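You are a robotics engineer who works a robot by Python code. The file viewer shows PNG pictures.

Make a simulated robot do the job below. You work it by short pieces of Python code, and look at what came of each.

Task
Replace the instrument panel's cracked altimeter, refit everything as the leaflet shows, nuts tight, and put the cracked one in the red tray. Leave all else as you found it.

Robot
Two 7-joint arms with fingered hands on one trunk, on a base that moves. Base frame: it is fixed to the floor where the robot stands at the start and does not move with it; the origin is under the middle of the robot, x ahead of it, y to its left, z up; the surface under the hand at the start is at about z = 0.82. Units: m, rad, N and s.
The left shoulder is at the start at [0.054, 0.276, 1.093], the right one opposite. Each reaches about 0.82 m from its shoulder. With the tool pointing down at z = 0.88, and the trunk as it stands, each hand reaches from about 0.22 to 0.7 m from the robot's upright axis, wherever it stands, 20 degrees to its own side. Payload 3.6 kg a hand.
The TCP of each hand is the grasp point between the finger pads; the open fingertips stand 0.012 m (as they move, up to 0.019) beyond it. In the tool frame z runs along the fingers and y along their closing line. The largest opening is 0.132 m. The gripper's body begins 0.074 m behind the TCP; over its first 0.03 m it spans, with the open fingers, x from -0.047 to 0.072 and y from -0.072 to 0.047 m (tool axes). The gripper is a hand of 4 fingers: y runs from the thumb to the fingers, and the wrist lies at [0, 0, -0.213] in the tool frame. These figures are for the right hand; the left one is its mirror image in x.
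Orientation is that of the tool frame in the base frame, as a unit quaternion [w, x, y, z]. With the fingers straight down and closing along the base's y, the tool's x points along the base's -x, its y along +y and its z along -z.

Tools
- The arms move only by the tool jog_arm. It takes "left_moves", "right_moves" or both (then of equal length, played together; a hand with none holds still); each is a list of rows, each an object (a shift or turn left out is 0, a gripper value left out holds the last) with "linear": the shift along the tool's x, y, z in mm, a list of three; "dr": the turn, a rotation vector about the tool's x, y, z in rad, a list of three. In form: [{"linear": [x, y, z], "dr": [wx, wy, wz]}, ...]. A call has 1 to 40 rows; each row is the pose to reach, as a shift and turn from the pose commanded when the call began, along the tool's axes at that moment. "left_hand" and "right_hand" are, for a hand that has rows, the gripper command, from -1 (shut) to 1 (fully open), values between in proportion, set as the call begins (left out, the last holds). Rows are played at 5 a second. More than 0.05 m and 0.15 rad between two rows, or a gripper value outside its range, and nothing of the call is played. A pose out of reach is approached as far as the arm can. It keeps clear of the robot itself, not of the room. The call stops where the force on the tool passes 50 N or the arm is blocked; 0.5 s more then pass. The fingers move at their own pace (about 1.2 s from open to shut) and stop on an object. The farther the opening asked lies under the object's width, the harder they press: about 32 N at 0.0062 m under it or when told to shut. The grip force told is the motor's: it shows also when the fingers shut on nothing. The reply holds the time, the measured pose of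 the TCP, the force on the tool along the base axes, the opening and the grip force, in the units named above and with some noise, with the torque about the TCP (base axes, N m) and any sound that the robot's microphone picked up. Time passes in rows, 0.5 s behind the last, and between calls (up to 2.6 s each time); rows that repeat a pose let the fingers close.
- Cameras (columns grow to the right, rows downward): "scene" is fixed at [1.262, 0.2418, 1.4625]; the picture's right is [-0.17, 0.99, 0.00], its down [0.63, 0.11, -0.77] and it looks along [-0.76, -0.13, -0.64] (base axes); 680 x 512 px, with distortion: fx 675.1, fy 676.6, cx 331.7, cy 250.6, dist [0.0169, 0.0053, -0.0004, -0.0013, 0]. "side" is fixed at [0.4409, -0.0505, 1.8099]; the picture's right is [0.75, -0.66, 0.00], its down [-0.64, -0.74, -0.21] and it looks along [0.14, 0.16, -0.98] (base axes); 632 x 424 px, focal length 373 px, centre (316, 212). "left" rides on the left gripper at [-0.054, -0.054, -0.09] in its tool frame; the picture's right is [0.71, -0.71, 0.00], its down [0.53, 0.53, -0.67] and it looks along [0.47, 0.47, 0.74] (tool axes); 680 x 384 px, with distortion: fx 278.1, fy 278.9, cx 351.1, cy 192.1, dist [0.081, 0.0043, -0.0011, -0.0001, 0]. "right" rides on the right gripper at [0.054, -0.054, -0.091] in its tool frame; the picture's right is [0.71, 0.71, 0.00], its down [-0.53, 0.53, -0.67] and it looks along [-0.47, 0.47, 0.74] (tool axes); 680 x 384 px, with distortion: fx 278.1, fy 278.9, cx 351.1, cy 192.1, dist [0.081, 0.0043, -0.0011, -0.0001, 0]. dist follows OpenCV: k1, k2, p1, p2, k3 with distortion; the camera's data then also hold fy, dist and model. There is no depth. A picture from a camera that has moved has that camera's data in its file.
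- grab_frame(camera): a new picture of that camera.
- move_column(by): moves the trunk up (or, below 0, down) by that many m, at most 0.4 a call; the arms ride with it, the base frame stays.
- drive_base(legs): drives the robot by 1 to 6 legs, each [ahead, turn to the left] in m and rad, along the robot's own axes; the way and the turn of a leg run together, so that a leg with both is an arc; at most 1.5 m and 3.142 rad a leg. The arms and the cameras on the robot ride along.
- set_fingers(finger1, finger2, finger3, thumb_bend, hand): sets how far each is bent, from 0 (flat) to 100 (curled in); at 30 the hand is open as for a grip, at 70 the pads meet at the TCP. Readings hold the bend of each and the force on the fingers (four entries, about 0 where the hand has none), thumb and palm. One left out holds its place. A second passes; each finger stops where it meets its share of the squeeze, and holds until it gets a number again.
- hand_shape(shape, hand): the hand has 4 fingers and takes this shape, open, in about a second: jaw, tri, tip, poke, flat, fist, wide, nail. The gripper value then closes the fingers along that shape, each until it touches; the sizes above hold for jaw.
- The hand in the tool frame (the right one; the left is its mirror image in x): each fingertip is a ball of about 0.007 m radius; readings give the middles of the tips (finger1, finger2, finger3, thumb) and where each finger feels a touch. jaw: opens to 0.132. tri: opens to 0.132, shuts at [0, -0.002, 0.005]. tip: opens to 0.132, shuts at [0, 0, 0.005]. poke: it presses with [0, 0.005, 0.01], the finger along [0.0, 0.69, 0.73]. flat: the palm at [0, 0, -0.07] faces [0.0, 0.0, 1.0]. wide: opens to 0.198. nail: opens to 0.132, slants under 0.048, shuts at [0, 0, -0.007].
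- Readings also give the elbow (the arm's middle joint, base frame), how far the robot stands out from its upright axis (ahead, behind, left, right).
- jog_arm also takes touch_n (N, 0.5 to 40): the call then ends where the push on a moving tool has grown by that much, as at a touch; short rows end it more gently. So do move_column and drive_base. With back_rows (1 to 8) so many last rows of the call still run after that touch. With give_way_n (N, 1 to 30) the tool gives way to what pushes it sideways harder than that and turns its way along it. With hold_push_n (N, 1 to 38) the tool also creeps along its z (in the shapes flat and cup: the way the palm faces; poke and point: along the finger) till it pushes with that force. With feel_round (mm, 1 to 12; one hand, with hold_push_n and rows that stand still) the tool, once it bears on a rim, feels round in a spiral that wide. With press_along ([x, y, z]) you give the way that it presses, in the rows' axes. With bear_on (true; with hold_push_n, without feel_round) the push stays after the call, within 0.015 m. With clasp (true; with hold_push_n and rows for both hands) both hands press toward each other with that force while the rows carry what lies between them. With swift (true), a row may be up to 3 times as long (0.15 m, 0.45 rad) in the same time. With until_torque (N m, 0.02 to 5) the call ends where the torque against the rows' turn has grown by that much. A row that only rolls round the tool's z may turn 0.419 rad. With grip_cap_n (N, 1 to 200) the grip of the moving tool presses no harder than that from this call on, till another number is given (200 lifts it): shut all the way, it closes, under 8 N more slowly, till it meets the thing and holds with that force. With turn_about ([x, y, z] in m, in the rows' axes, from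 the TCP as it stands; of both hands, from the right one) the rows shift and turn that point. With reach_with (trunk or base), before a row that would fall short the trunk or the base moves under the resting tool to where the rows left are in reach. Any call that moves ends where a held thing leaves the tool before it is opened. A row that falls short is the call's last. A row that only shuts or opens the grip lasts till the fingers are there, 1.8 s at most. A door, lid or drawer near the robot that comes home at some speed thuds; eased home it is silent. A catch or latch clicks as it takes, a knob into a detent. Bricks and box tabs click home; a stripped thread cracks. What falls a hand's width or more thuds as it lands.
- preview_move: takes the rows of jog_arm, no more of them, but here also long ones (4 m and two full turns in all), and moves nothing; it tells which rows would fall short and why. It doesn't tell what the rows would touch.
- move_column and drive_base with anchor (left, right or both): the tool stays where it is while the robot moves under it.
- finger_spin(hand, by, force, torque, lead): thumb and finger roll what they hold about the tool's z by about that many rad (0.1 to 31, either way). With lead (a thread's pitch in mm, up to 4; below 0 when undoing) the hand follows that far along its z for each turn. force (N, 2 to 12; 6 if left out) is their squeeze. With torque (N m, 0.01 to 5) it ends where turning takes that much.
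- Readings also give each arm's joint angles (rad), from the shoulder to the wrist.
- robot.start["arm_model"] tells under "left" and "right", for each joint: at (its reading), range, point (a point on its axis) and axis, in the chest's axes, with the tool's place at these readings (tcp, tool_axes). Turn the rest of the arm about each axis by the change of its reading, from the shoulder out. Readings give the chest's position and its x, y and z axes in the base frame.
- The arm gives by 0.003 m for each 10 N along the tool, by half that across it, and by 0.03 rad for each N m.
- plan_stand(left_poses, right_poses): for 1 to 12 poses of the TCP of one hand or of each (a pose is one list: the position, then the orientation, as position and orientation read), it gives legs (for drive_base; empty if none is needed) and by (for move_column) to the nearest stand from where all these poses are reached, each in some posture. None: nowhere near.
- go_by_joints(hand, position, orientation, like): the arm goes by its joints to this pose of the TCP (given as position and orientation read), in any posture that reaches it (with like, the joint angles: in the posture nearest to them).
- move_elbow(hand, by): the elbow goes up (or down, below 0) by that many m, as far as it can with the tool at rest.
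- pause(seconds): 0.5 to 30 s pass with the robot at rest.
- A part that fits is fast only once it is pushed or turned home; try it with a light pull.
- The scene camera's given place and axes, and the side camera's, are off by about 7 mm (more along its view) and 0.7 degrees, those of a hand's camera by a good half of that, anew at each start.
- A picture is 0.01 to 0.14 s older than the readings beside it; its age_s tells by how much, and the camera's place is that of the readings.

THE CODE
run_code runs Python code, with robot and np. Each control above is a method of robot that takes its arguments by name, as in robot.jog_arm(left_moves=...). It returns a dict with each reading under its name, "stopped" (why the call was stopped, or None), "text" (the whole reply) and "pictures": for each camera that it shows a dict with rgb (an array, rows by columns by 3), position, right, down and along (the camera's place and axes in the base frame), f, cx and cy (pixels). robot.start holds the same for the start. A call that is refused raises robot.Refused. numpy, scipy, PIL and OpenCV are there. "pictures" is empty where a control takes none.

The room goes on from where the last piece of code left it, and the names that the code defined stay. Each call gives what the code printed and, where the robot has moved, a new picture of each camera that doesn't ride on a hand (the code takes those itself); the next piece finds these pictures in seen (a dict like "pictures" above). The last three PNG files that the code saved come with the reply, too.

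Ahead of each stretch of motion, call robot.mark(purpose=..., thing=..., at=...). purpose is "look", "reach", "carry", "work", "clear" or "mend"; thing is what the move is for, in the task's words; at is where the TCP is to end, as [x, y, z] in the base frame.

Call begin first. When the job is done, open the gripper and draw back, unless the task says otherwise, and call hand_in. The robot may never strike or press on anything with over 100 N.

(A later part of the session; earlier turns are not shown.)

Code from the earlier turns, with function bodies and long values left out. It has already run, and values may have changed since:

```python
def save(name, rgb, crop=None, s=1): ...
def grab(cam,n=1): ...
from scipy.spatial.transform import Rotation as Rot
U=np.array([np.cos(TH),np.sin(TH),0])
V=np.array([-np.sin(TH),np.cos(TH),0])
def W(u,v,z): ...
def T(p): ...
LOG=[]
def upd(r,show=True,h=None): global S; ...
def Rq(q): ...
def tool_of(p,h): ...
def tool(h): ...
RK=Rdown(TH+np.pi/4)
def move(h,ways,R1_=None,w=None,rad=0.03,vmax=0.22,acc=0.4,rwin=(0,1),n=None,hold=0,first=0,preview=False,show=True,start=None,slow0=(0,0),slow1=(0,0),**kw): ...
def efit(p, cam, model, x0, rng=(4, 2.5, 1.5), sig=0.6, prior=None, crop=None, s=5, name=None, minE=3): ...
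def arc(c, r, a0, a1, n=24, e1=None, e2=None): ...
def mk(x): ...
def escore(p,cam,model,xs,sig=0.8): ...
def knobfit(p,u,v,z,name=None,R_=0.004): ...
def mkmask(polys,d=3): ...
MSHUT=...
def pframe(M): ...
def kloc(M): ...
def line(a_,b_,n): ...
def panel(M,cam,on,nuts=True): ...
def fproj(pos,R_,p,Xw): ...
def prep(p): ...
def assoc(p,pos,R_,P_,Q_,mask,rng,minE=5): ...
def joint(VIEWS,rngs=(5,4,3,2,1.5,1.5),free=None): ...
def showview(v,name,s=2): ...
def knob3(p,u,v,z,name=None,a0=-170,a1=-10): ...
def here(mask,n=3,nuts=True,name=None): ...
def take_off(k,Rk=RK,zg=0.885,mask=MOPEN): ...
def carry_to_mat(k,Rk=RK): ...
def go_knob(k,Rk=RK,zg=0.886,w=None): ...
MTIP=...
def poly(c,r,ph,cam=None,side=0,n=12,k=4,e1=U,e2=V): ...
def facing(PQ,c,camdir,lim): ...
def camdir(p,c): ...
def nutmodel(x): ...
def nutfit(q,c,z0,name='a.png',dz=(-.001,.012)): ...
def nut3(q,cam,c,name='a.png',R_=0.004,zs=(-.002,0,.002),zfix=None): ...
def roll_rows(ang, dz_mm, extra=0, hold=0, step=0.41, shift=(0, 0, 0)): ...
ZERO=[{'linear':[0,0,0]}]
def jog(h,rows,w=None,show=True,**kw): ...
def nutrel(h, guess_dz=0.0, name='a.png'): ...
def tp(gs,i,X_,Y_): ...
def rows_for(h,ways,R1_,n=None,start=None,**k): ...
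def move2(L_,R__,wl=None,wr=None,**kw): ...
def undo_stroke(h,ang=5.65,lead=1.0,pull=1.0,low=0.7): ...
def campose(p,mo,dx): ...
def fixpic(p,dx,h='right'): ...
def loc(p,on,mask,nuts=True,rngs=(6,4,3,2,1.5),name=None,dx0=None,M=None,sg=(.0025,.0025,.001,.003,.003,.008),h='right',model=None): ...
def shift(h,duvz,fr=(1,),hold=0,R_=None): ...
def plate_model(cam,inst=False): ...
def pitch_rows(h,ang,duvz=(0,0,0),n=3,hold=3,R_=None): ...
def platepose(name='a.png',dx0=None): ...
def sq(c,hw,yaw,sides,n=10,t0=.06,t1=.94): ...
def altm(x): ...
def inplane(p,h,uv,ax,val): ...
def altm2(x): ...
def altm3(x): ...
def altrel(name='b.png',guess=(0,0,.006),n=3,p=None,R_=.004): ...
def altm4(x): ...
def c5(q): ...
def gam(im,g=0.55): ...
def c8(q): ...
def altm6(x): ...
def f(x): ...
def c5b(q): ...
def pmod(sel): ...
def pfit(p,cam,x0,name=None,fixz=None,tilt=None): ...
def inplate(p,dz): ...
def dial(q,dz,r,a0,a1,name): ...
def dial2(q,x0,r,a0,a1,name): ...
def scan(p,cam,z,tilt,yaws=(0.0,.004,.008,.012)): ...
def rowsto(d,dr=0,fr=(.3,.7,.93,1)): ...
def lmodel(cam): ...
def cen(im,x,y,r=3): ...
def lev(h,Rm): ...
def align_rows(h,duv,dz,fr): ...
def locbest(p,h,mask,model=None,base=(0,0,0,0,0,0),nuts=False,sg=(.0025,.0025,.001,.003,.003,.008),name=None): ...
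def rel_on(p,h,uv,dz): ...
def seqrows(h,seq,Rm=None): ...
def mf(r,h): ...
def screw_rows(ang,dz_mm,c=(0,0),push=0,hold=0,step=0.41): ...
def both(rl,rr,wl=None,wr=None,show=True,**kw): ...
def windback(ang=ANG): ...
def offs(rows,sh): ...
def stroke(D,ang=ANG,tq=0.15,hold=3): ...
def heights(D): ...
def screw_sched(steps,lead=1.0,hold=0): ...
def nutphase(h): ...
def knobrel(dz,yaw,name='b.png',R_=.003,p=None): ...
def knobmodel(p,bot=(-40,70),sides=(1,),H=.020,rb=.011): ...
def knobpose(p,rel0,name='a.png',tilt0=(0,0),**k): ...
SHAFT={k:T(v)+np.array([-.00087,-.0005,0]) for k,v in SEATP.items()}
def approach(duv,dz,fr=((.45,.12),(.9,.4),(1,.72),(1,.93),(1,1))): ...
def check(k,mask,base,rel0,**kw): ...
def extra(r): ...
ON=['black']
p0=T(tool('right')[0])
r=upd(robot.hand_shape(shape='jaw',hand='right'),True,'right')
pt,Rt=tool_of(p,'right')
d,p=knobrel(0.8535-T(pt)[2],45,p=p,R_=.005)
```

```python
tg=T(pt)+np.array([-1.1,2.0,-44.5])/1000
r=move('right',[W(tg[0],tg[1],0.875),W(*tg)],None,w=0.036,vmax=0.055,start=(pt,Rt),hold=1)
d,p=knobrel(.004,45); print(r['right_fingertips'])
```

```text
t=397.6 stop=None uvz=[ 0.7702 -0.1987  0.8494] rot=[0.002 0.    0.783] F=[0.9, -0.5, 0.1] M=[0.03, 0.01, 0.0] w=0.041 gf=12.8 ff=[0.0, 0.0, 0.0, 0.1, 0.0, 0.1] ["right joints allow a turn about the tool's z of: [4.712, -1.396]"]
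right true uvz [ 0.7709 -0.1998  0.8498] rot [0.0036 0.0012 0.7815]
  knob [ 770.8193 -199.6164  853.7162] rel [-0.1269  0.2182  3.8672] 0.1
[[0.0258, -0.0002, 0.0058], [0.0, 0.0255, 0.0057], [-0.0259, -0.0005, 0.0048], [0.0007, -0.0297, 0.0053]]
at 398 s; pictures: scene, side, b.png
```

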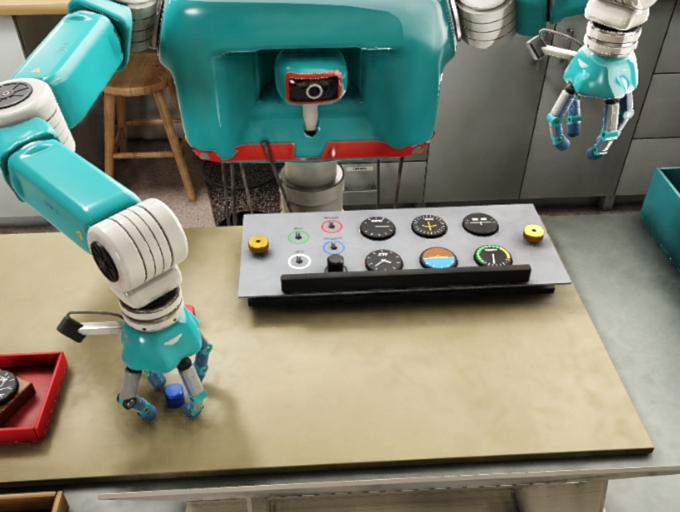

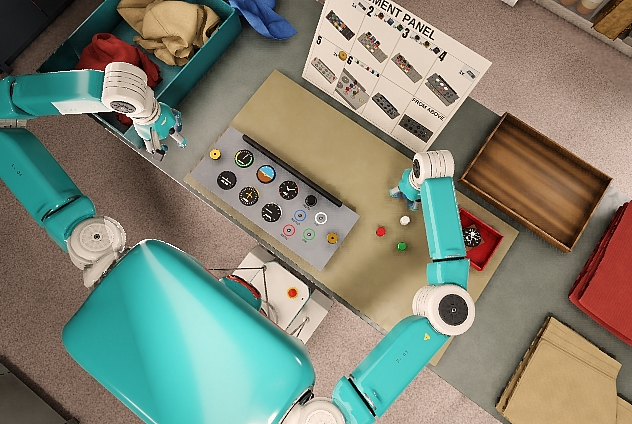

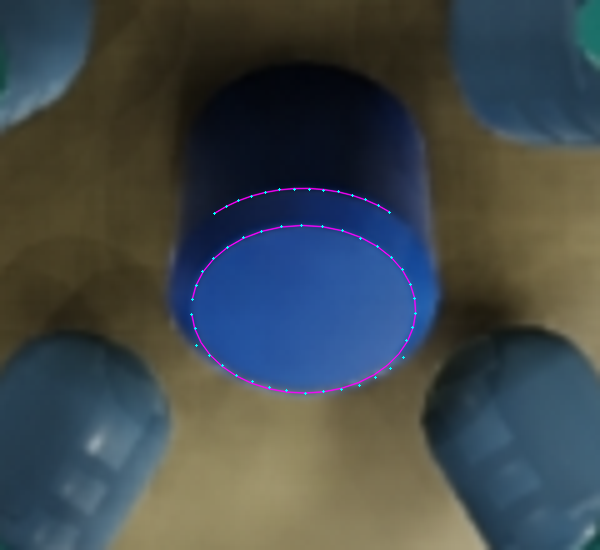

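```python
def grip_knob():
    r=jog('right',ZERO*4,w=0.0); print(r['right_fingertips'])
    assert min(r['right_finger forces'][:3]+[r['right_finger forces'][4]])>5 and 0.015<r['right_grip_width']<0.024
    pk=grab('right',5); d,_=knobrel(.004,45,p=pk,name=None); x,b=knobpose(pk,d,bot=(-28,28),sides=(),name='c.png'); return d,b,x[3:]
OFF=np.array([0.0003,0.0017,0.0])
def carry_knob(k,b):
    tg=SHAFT[k]+OFF-b/1000+np.array([0,0,.0048]); p0=T(tool('right')[0])
    robot.mark(purpose='carry',thing=k+' knob onto its shaft',at=[float(x) for x in W(tg[0],tg[1],0.8855)])
    return move('right',[W(p0[0],p0[1],0.934),W(tg[0],tg[1],0.934),W(*tg)],RK,rad=0.025,slow0=(0.008,0.06),slow1=(0.014,0.05),hold=1)
d0,b0,tl=grip_knob()
assert np.abs(tl).max()<0.06
r=carry_knob('blue',b0)
d,x,st,q=check('blue',MSHUT,(0,-.0017,0,0,0,-.004),d0,bot=(-28,28),sides=())
```

```text
t=400.0 stop=None uvz=[ 0.7702 -0.1988  0.8495] rot=[0.002 0.    0.783] F=[0.3, -0.2, -0.9] M=[0.0, 0.0, 0.0] w=0.0188 gf=32.2 ff=[20.6, 31.3, 20.1, 0.0, 28.2, 0.0] ["right joints allow a turn about the tool's z of: [4.712, -1.396]"]
   q7 -1.614 meanF [-0.15, 0.15, 0.15]
[[0.0116, 0.0001, 0.0009], [0.0, 0.0205, 0.0038], [-0.0128, -0.0002, 0.0014], [0.0007, -0.006, 0.0024]]
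  knob [ 774.6161 -202.3133  853.9224] rel [ 3.6864 -2.3914  3.9647] 0.59
  knob top rel [ 3.9755 -0.4255  1.0597] tilt [0.0315 0.1409] bottom rel [  1.168    0.2024 -18.7323] 0.21
Traceback (most recent call last):
  File "code139", line 11, in <module>
    assert np.abs(tl).max()<0.06
           ^^^^^^^^^^^^^^^^^^^^^
AssertionError
at 400 s; pictures: scene, side, c.png
```

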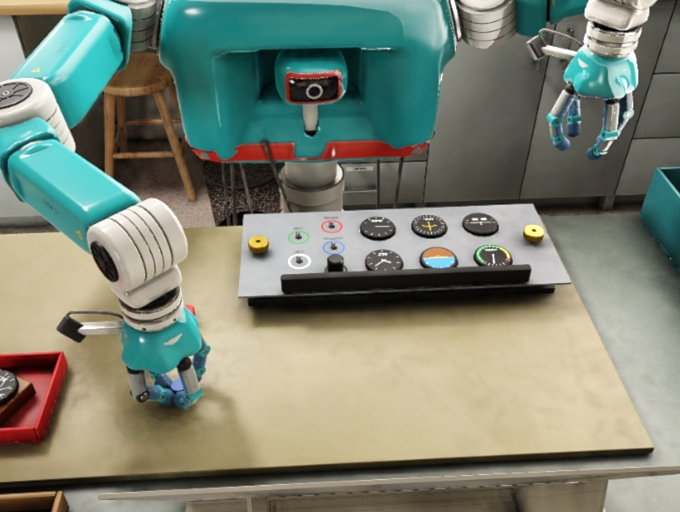

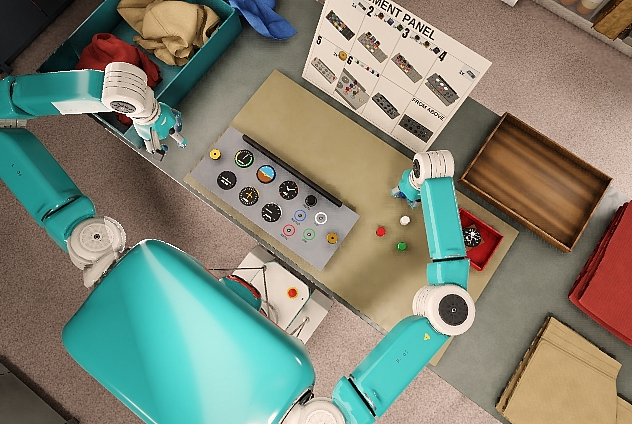

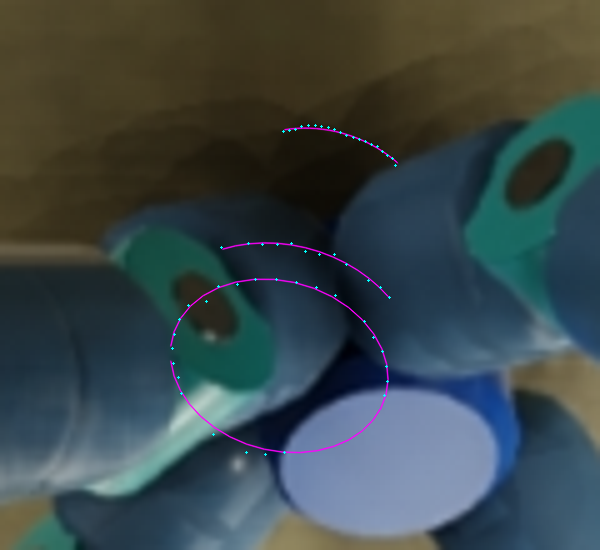

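```python
pk=grab('right',6); save('a.png',gam(pk['rgb'],.8),crop=(280,110,440,260),s=7)
s=grab('scene',6); save('b.png',gam(s['rgb'],.8),crop=(130,360,220,425),s=12)
pt,Rt=tool_of(pk,'right'); t_=T(pt)
def mtop(x):
    c=W(*x[:3]); Rr=Rot.from_rotvec(W(x[3],x[4],0)); return [arc(c,.009,0,350,40,Rr.apply(U),Rr.apply(V))]
g=T(pt+Rt@np.array([0,.0073,-.004]))
xs=[(g[0]+i,g[1]+j,g[2],a,b_) for i in np.arange(-.004,.0041,.001) for j in np.arange(-.004,.0041,.001) for a in (-.3,-.15,0,.15,.3) for b_ in (-.3,-.15,0,.15,.3)]
x0=xs[int(np.argmax(escore(pk,'right',mtop,xs)))]
x,e=efit(pk,'right',mtop,x0,rng=(3,2,1.5),name='c.png'); print((x[:3]-t_)*1000,x[3:],e,LOG[-1].get('right_touch'))
```

```text
[-5.1409  6.2771  5.5527] [-0.0415 -0.0404] 0.013886002089309474 [[0.009, 0.0018, 0.0014], [-0.0002, 0.0176, 0.0036], [-0.0096, 0.0014, 0.002], [0.0002, -0.0033, 0.003]]
at 400 s; pictures: a.png, b.png, c.png
```

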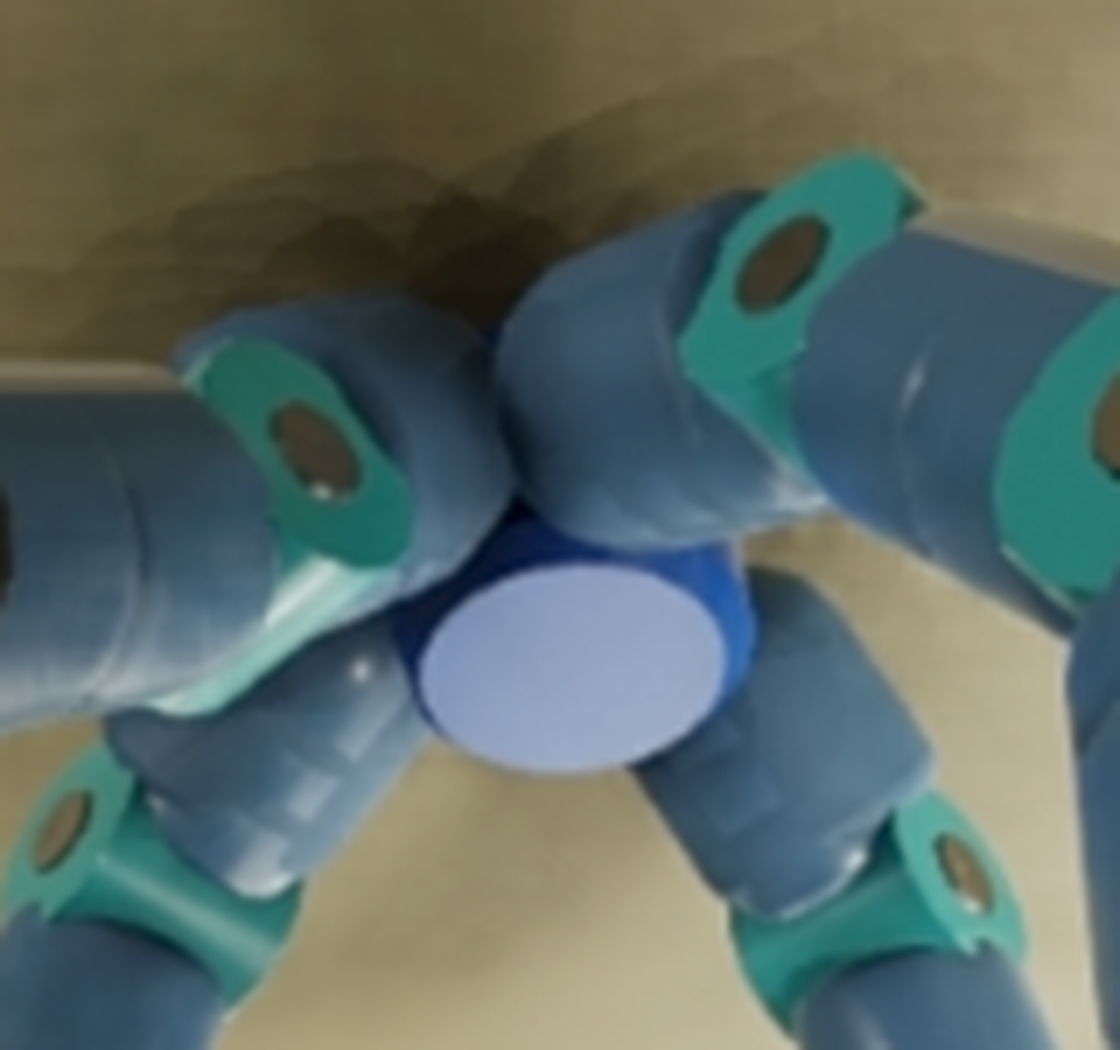

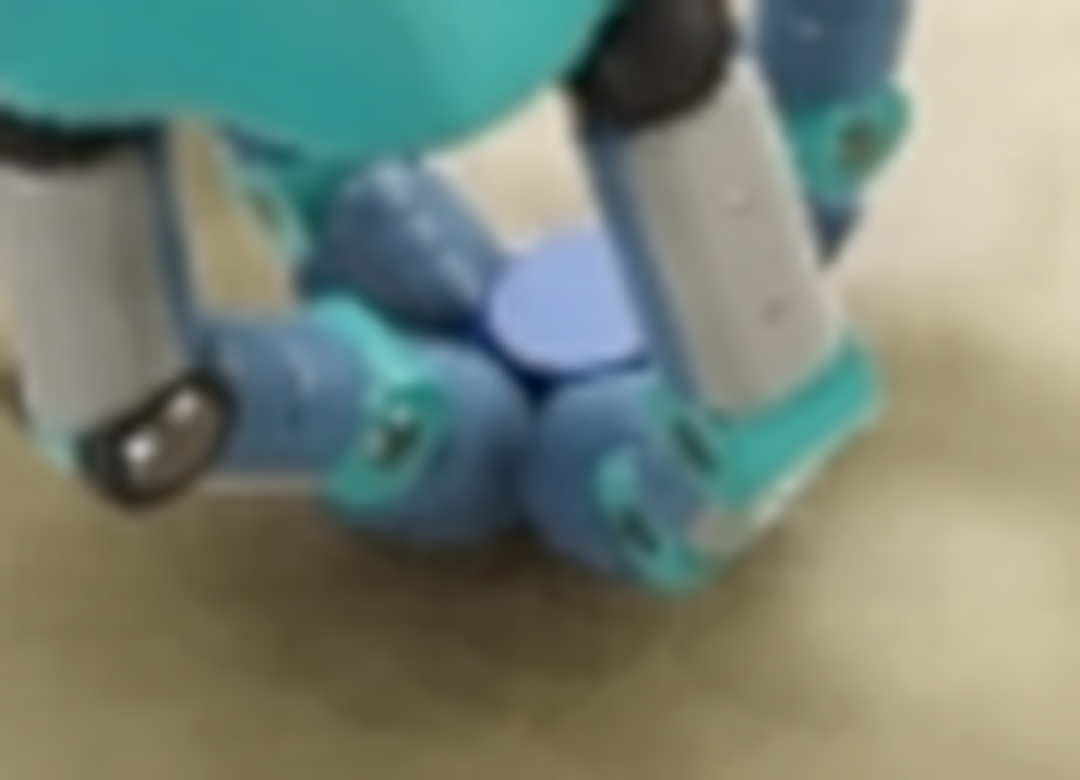

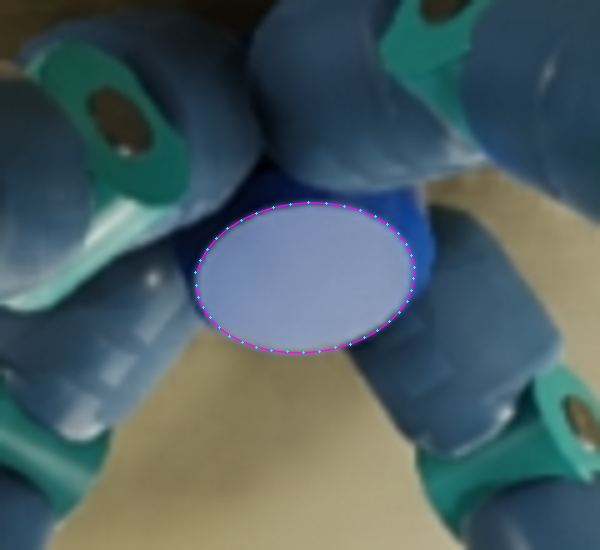

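```python
robot.mark(purpose='mend',thing='regrip the blue knob squarely',at=[float(x) for x in W(0.7662,-0.1942,0.8498)])
r=jog('right',ZERO+seqrows('right',[(-2.4,2.8,0),(-4.7,5.5,0),(-4.7,5.5,0)]),w=0.036); print(r['right_fingertips'],extra(r))
d,p=knobrel(.004,45,R_=.004); knobpose(p,d,bot=(-40,40),sides=(1,-1),name='a.png')
```

```text
t=401.8 stop=None uvz=[ 0.7665 -0.1927  0.8509] rot=[0.002 0.    0.783] F=[-0.5, 0.3, 0.3] M=[0.02, 0.01, 0.0] w=0.0361 gf=0.0 ff=[0.1, 0.0, 0.1, 0.0, 0.1, 0.1] ["right joints allow a turn about the tool's z of: [4.538, -1.396]"]
   q7 -1.588 meanF None
[[0.0238, 0.0, 0.0054], [0.0004, 0.025, 0.0043], [-0.0248, -0.0006, 0.0061], [0.0001, -0.0249, 0.0046]] []
  knob [ 765.4643 -192.3102  853.48  ] rel [ 0.2137 -0.5445  3.7272] 0.09
  knob top rel [ 0.1855 -0.6798  3.9656] tilt [ 0.0091 -0.0008] bottom rel [  0.2017  -0.4972 -16.0335] 0.08
at 402 s; pictures: scene, side, b.png, a.png
```

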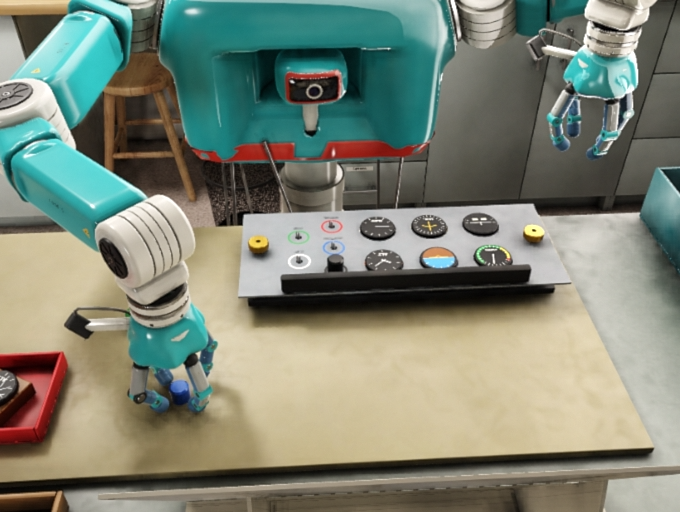

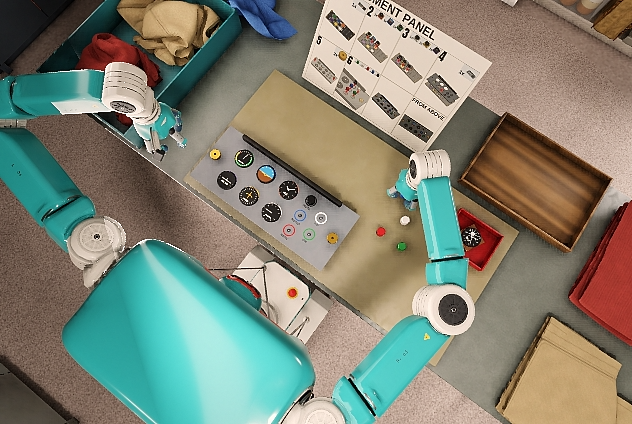

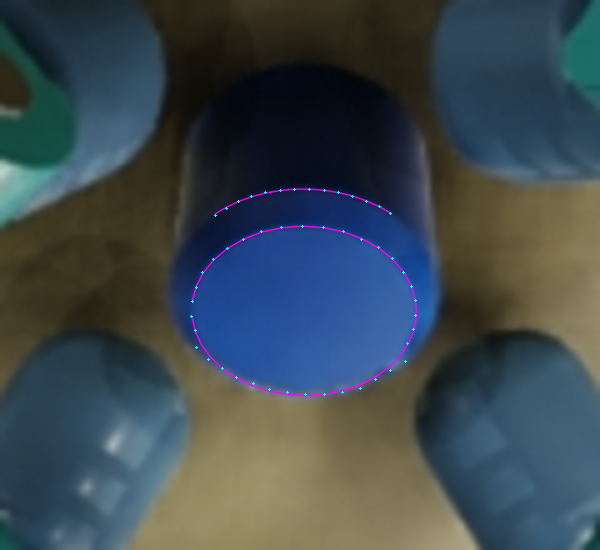

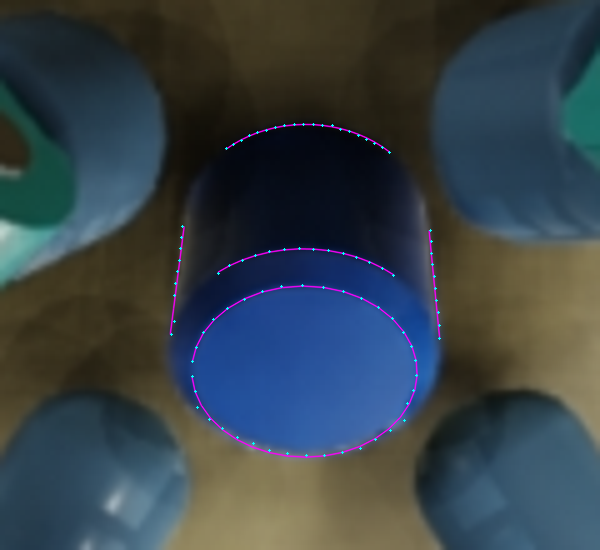

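```python
def grip_knob(sh=(0,0,0)):
    r=jog('right',seqrows('right',[sh]*4),w=0.0,grip_cap_n=15); print(r['right_fingertips'])
    assert min(r['right_finger forces'][:3]+[r['right_finger forces'][4]])>4 and 0.015<r['right_grip_width']<0.024
    pk=grab('right',5); d,_=knobrel(.004,45,p=pk,name=None); x,b=knobpose(pk,d,bot=(-28,28),sides=(),name='c.png'); return d,b,x[3:]
d0,b0,tl=grip_knob()
assert np.abs(tl).max()<0.06 and np.abs(d0[:2]).max()<2.5
r=carry_knob('blue',b0)
d,x,st,q=check('blue',MSHUT,(0,-.0017,0,0,0,-.004),d0,bot=(-28,28),sides=())
```

```text
t=403.4 stop=None uvz=[ 0.7666 -0.193   0.8506] rot=[0.002 0.    0.783] F=[0.7, 0.9, 0.8] M=[0.01, 0.01, -0.01] w=0.0185 gf=9.8 ff=[9.8, 9.7, 10.3, 0.0, 9.3, 0.0] ["right joints allow a turn about the tool's z of: [4.538, -1.396]"]
   q7 -1.588 meanF [0.0, 0.13, 0.15]
[[0.0154, -0.0002, 0.0044], [0.0007, 0.0138, 0.0054], [-0.0136, 0.0002, 0.0052], [-0.0006, -0.0151, 0.0052]]
  knob [ 764.8317 -193.3741  854.4564] rel [-0.4325 -1.3184  4.8827] 0.1
  knob top rel [-0.4169 -1.3326  4.9166] tilt [ 0.0055 -0.0045] bottom rel [ -0.3276  -1.2226 -15.0829] 0.09
t=406.4 stop=None uvz=[ 0.5461 -0.0054  0.8986] rot=[0.002 0.    0.783] F=[-0.7, -0.8, 0.0] M=[-0.01, -0.02, 0.0] w=0.0185 gf=10.7 ff=[9.5, 9.5, 9.9, 0.0, 9.3, 0.0] ["right joints allow a turn about the tool's z of: [3.665, -2.269]"]
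right true uvz [ 0.5447 -0.0063  0.8986] rot [ 0.0024 -0.0008  0.7807]
  located right [544.9534  -7.419  897.9887] zaxis [-0.0006  0.0049 -1.    ] dx [ 0.1604 -1.3668 -0.7775  2.3872  1.0318 -2.2892] 197 0.12
  knob top rel [-0.2841 -0.9878  4.6901] tilt [0.0018 0.0097] bottom rel [ -0.4777  -0.9517 -15.3089] 0.08
  knob top z 902.68 shaft tip - knob bottom [ 2.0266  1.1116 -4.5797]
at 406 s; pictures: scene, side, c.png, b.png, a.png
```

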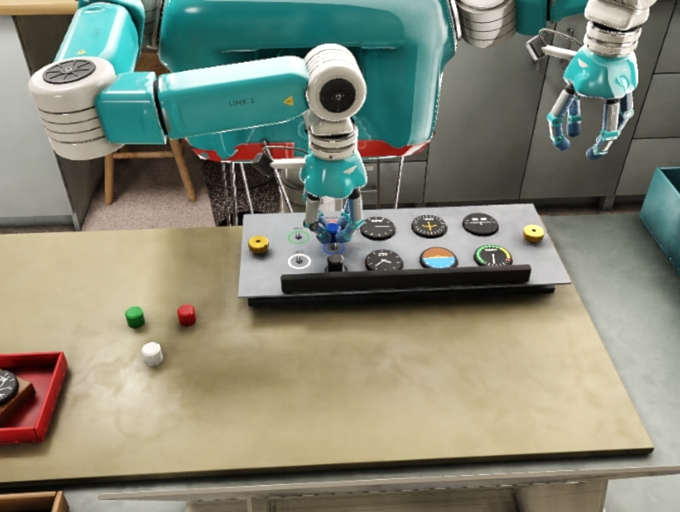

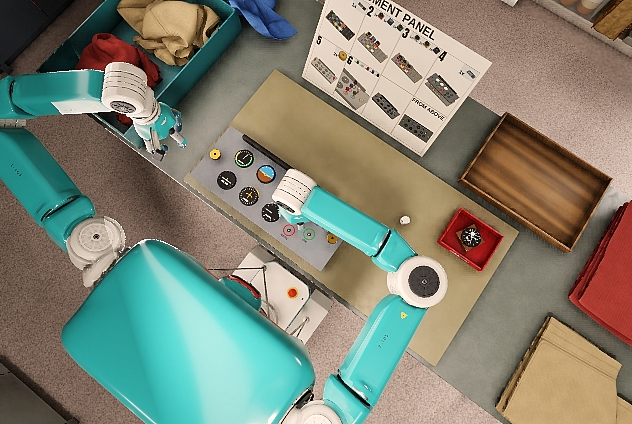

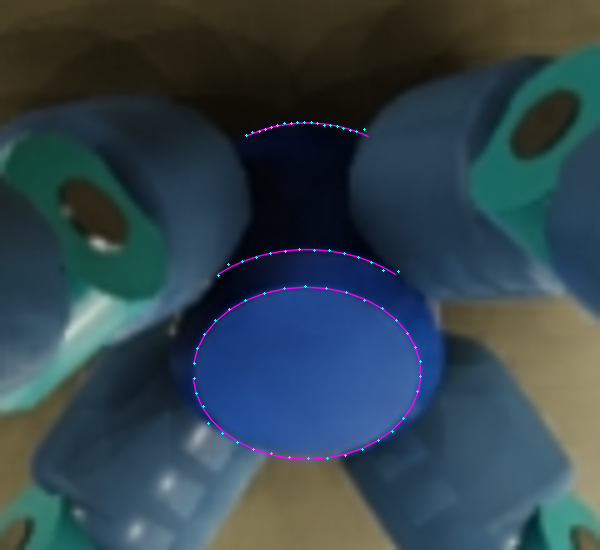

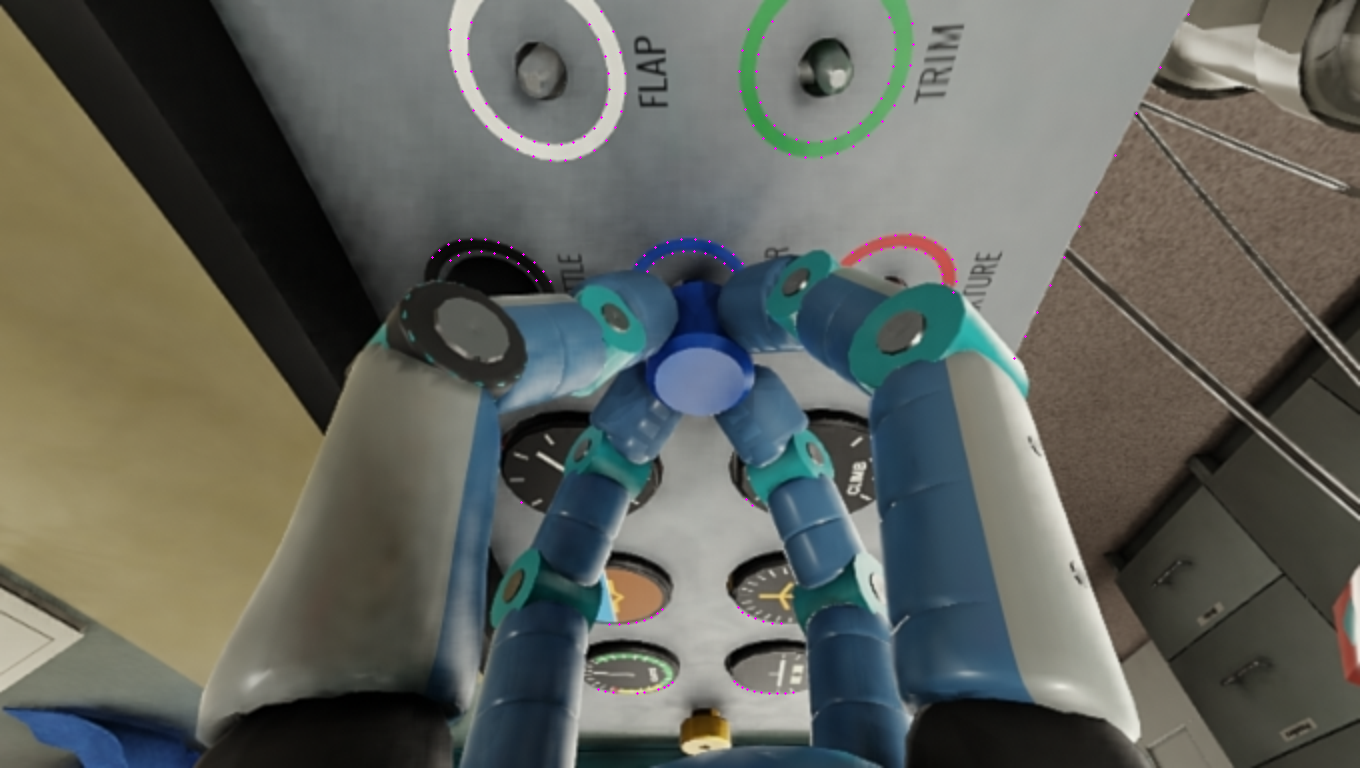

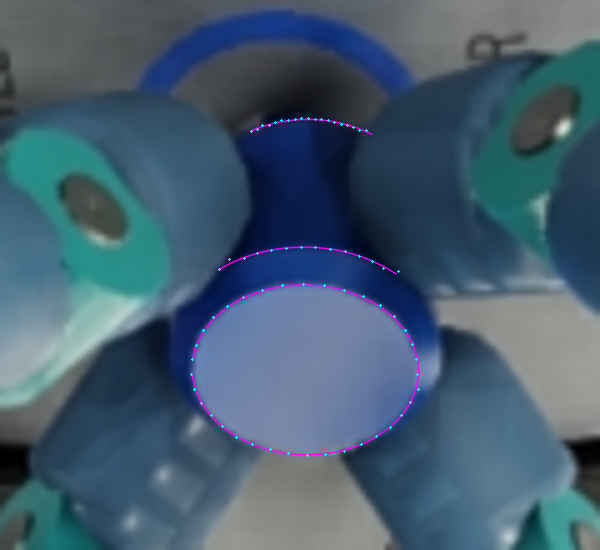

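```python
def press_knob(k,d,x,over=3.0):
    du,dv=d[0]+.25,d[1]+.15; D_=x[2]*1000-889.0+over; g=-d[2]
    robot.mark(purpose='work',thing='press the '+k+' knob home',at=[float(a) for a in W(SHAFT[k][0],SHAFT[k][1]+.002,0.884)])
    zs=[-.3*g,-.65*g]+list(-np.linspace(g+.5,D_,7))+[-D_]*3
    r=jog('right',seqrows('right',[(du*(.8 if i==0 else 1),dv*(.8 if i==0 else 1),z) for i,z in enumerate(zs)]),touch_n=12); print(extra(r),mf(r,'right'),r['right_fingertips']); return r
r=press_knob('blue',d,x)
d,x,st,q=check('blue',MSHUT,(0,-.0015,-.0005,0,0,-.003),d0+np.array([0,0,1]),bot=(-22,22),sides=())
```

```text
t=409.0 stop=None uvz=[ 0.5485 -0.0046  0.8848] rot=[-0.     0.002  0.784] F=[-2.7, -4.6, 8.1] M=[-0.07, 0.03, -0.01] w=0.0185 gf=15.0 ff=[16.3, 13.7, 13.8, 0.0, 13.8, 0.0] ["right joints allow a turn about the tool's z of: [3.665, -2.269]", 'heard: snap']
   q7 -0.695 meanF [-3.14, -4.86, 8.77]
['heard: snap'] [-4.15 -4.04  8.77] [[0.0169, 0.0003, 0.004], [0.0007, 0.0138, 0.0054], [-0.0116, 0.0003, 0.0037], [0.0003, -0.0138, 0.0041]]
  located right [547.3679  -6.1554 884.2508] zaxis [-0.0032  0.0034 -1.    ] dx [ 0.0995 -1.1714 -0.8044 -0.0961 -0.0871 -2.3584] 183 0.12
  knob top rel [-0.6063 -1.1077  5.2632] tilt [0.0024 0.0239] bottom rel [ -1.0848  -1.0591 -14.731 ] 0.08
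  knob top z 889.51 shaft tip - knob bottom [ 0.2193 -0.0446  8.5802]
at 409 s; pictures: scene, side, b.png, a.png
```

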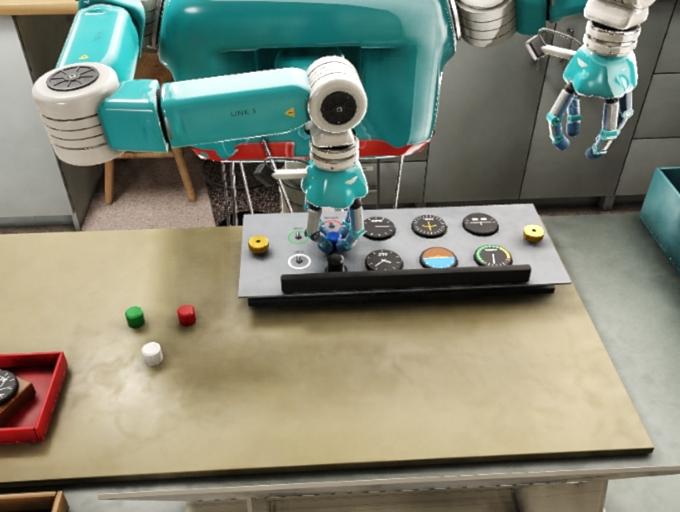

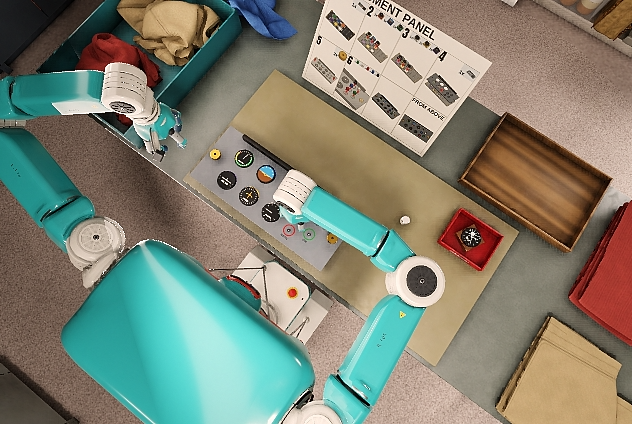

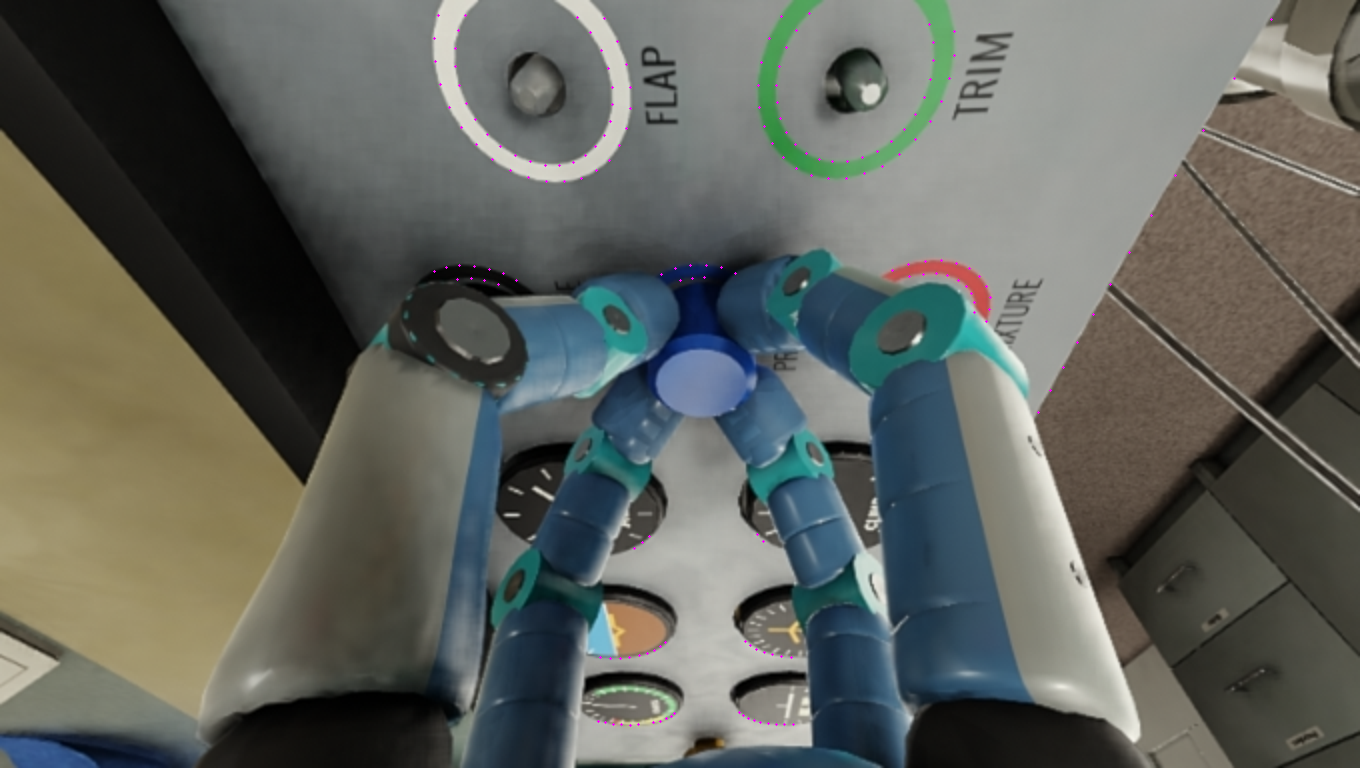

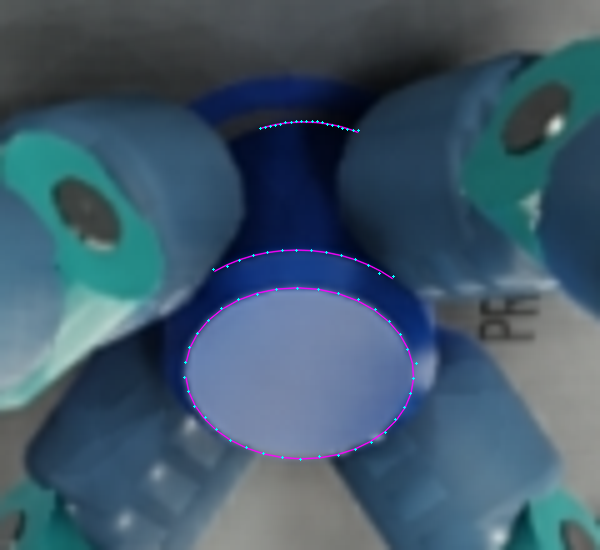

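```python
def pull_knob(r):
    F=mf(r,'right'); F=T(np.array(r['right_wrist_force'])) if F is None else F; dz=(F[2]+3.0)*0.35
    r=jog('right',seqrows('right',[(F[0]*.17*a,F[1]*.17*a,dz*b) for a,b in ((.7,.45),(1,.85),(1,1),(1,1),(1,1),(1,1))])); print(extra(r),mf(r,'right')); return r
r=pull_knob(r)
d,x,st,q=check('blue',MSHUT,(0,-.0015,-.0005,0,0,-.003),d0,bot=(-22,22),sides=())
```

```text
t=410.3 stop=None uvz=[ 0.5488 -0.0061  0.8847] rot=[0.002 0.    0.783] F=[-1.3, -1.1, 0.3] M=[-0.01, -0.01, 0.01] w=0.0182 gf=15.3 ff=[12.9, 13.0, 12.3, 0.1, 12.4, 0.0] ["right joints allow a turn about the tool's z of: [3.665, -2.269]"]
   q7 -0.689 meanF [-1.93, -1.11, 0.16]
[] [-2.13 -0.65  0.16]
  located right [547.1465  -6.4803 884.8519] zaxis [-0.0021  0.0044 -1.    ] dx [ 0.0778 -1.1734 -0.788  -0.3569 -0.4006 -2.9666] 184 0.12
  knob top rel [-0.5179 -0.9576  4.7131] tilt [0.0092 0.0185] bottom rel [ -0.8886  -0.7741 -15.2827] 0.07
  knob top z 889.56 shaft tip - knob bottom [ 0.2446 -0.0046  8.5308]
at 410 s; pictures: scene, side, b.png, a.png
```

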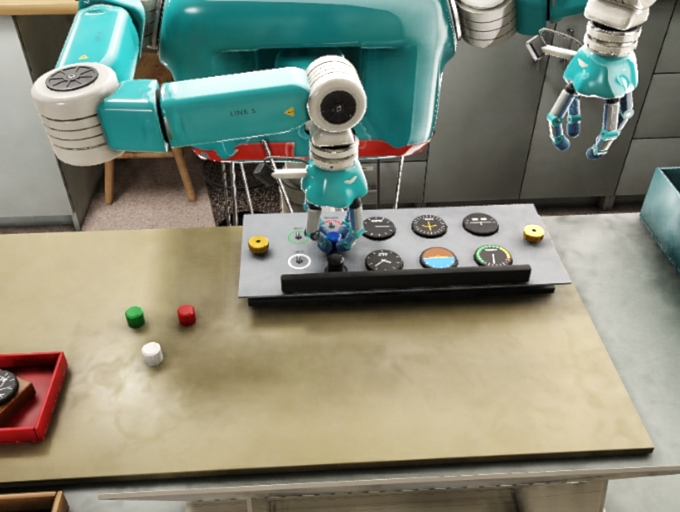

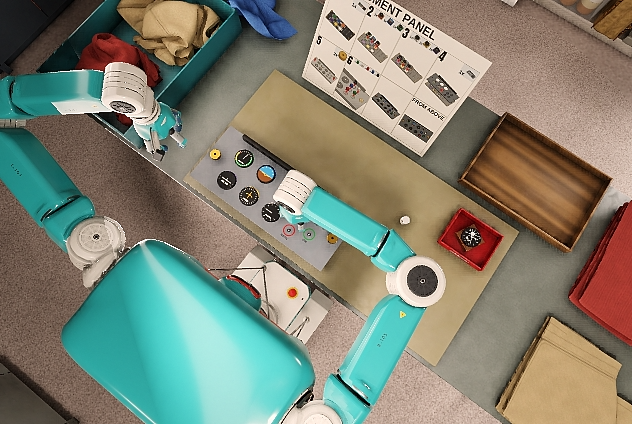

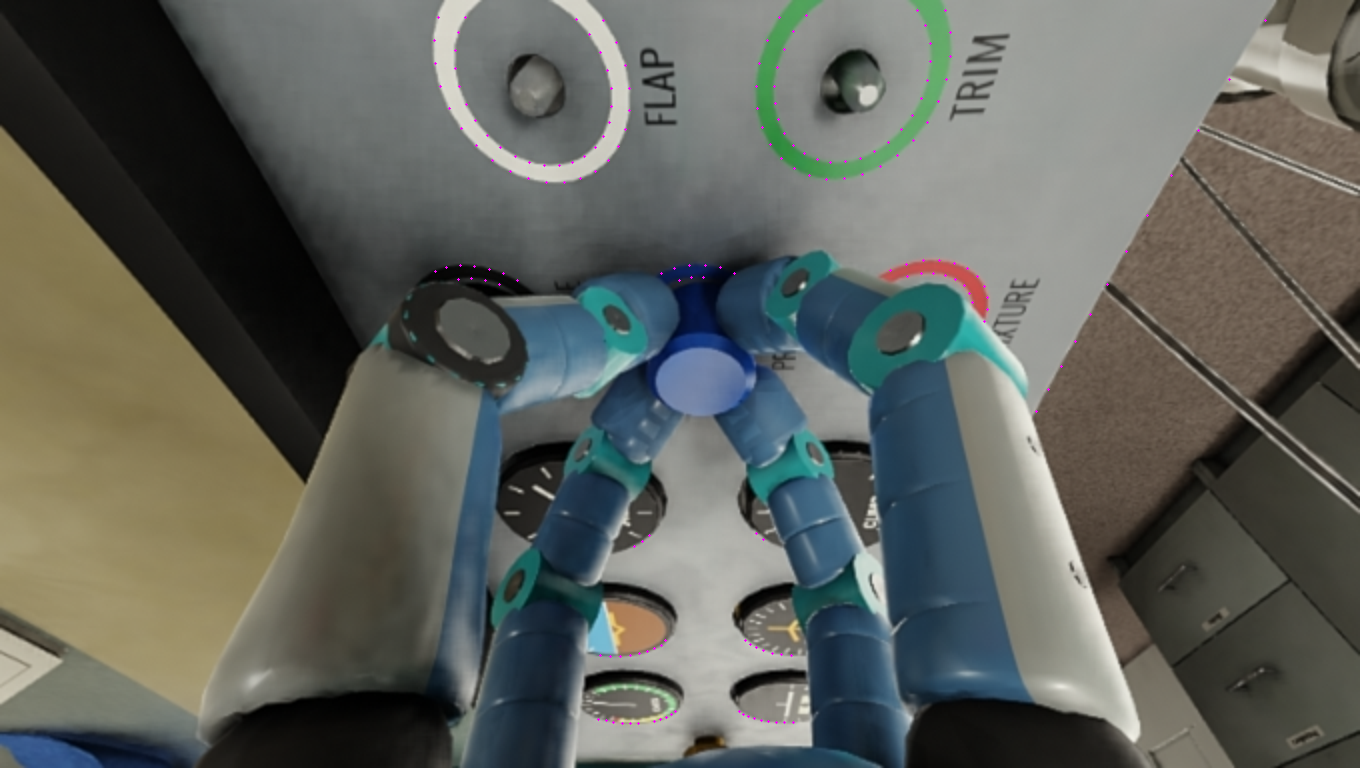

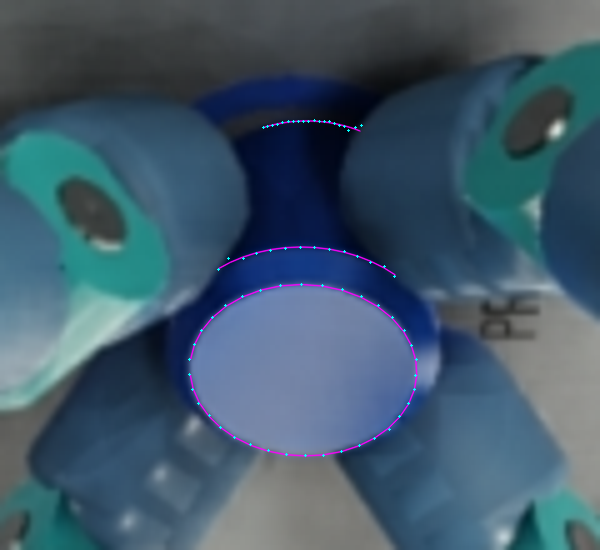

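```python
def pull_knob(r):
    F=mf(r,'right'); F=T(np.array(r['right_wrist_force'])) if F is None else F; dz=(F[2]+3.0)*0.48
    r=jog('right',seqrows('right',[(F[0]*.25*a,F[1]*.25*a,dz*b) for a,b in ((.7,.45),(1,.85),(1,1),(1,1),(1,1),(1,1))])); print(extra(r),mf(r,'right')); return r
def leave_to(k_done,k_next,uv):
    p0=T(tool('right')[0])
    robot.mark(purpose='clear',thing=k_done+' knob',at=[float(x) for x in W(p0[0],p0[1],0.925)])
    r=jog('right',ZERO,w=0.034); print(extra(r),r['right_fingertips'])
    robot.mark(purpose='reach',thing=k_next+' knob',at=[float(x) for x in W(uv[0],uv[1],0.8497)])
    p0=T(tool('right')[0])
    r=move('right',[W(p0[0],p0[1],0.926),W(uv[0],uv[1],0.922),W(uv[0],uv[1],0.872)],RK,rad=0.02,slow0=(0.015,0.07),hold=1)
    p=grab('right',4); pt,Rt=tool_of(p,'right'); d,p=knobrel(0.8537-T(pt)[2],45,p=p,R_=.005); save('a.png',p['rgb']); return d
r=jog('right',seqrows('right',[(-.4,-.1,z) for z in (0.9,1.5,1.5,1.5,1.5)])); print(extra(r),mf(r,'right'))
d,x,st,q=check('blue',MSHUT,(0,-.0015,-.0005,0,0,-.003),d0,bot=(-22,22),sides=())
assert mf(r,'right')[2]<-1.8 and x[2]<0.8905
ON.append('blue')
d=leave_to('blue','red',(0.6418,-0.1992))
```

```text
t=411.4 stop=None uvz=[ 0.5488 -0.0062  0.8848] rot=[0.002 0.    0.783] F=[-2.2, -0.5, -3.6] M=[0.03, -0.01, 0.04] w=0.0182 gf=15.0 ff=[12.9, 13.5, 12.5, 0.0, 12.9, 0.0] ["right joints allow a turn about the tool's z of: [3.665, -2.269]"]
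   q7 -0.689 meanF [-2.31, -0.5, -2.94]
[] [-2.36  0.03 -2.94]
  located right [547.1821  -6.548  884.9641] zaxis [-0.0026  0.0045 -1.    ] dx [-1.0227 -2.4067 -0.0765 -0.0679 -0.0923 -2.6062] 185 0.13
  knob top rel [-0.5248 -0.8018  4.4944] tilt [0.0114 0.0121] bottom rel [ -0.7673  -0.5744 -15.5028] 0.07
  knob top z 889.46 shaft tip - knob bottom [ 0.0877 -0.1367  8.6387]
t=412.6 stop=None uvz=[ 0.55   -0.0041  0.8871] rot=[0.002 0.    0.783] F=[0.3, -0.1, -0.1] M=[-0.02, 0.01, -0.04] w=0.0349 gf=0.0 ff=[0.1, 0.0, 0.1, 0.1, 0.0, 0.0] ["right joints allow a turn about the tool's z of: [3.665, -2.269]"]
   q7 -0.691 meanF [-0.82, -0.19, -1.02]
[] [[0.0241, -0.0001, 0.0052], [-0.0003, 0.0243, 0.0053], [-0.0221, 0.0003, 0.005], [-0.0001, -0.0231, 0.0046]]
t=415.0 stop=None uvz=[ 0.6411 -0.1979  0.8733] rot=[-0.006  0.001  0.793] F=[0.2, 0.1, 0.6] M=[0.0, -0.01, 0.0] w=0.0352 gf=0.0 ff=[0.0, 0.1, 0.0, 0.1, 0.0, 0.0] ["right joints allow a turn about the tool's z of: [4.189, -1.745]"]
right true uvz [ 0.6411 -0.1999  0.8723] rot [-0.005   0.0035  0.7909]
  knob [ 642.4379 -200.4194  853.6104] rel [  1.3791  -0.5348 -18.6772] 0.12
at 415 s; pictures: scene, side, b.png, a.png
```

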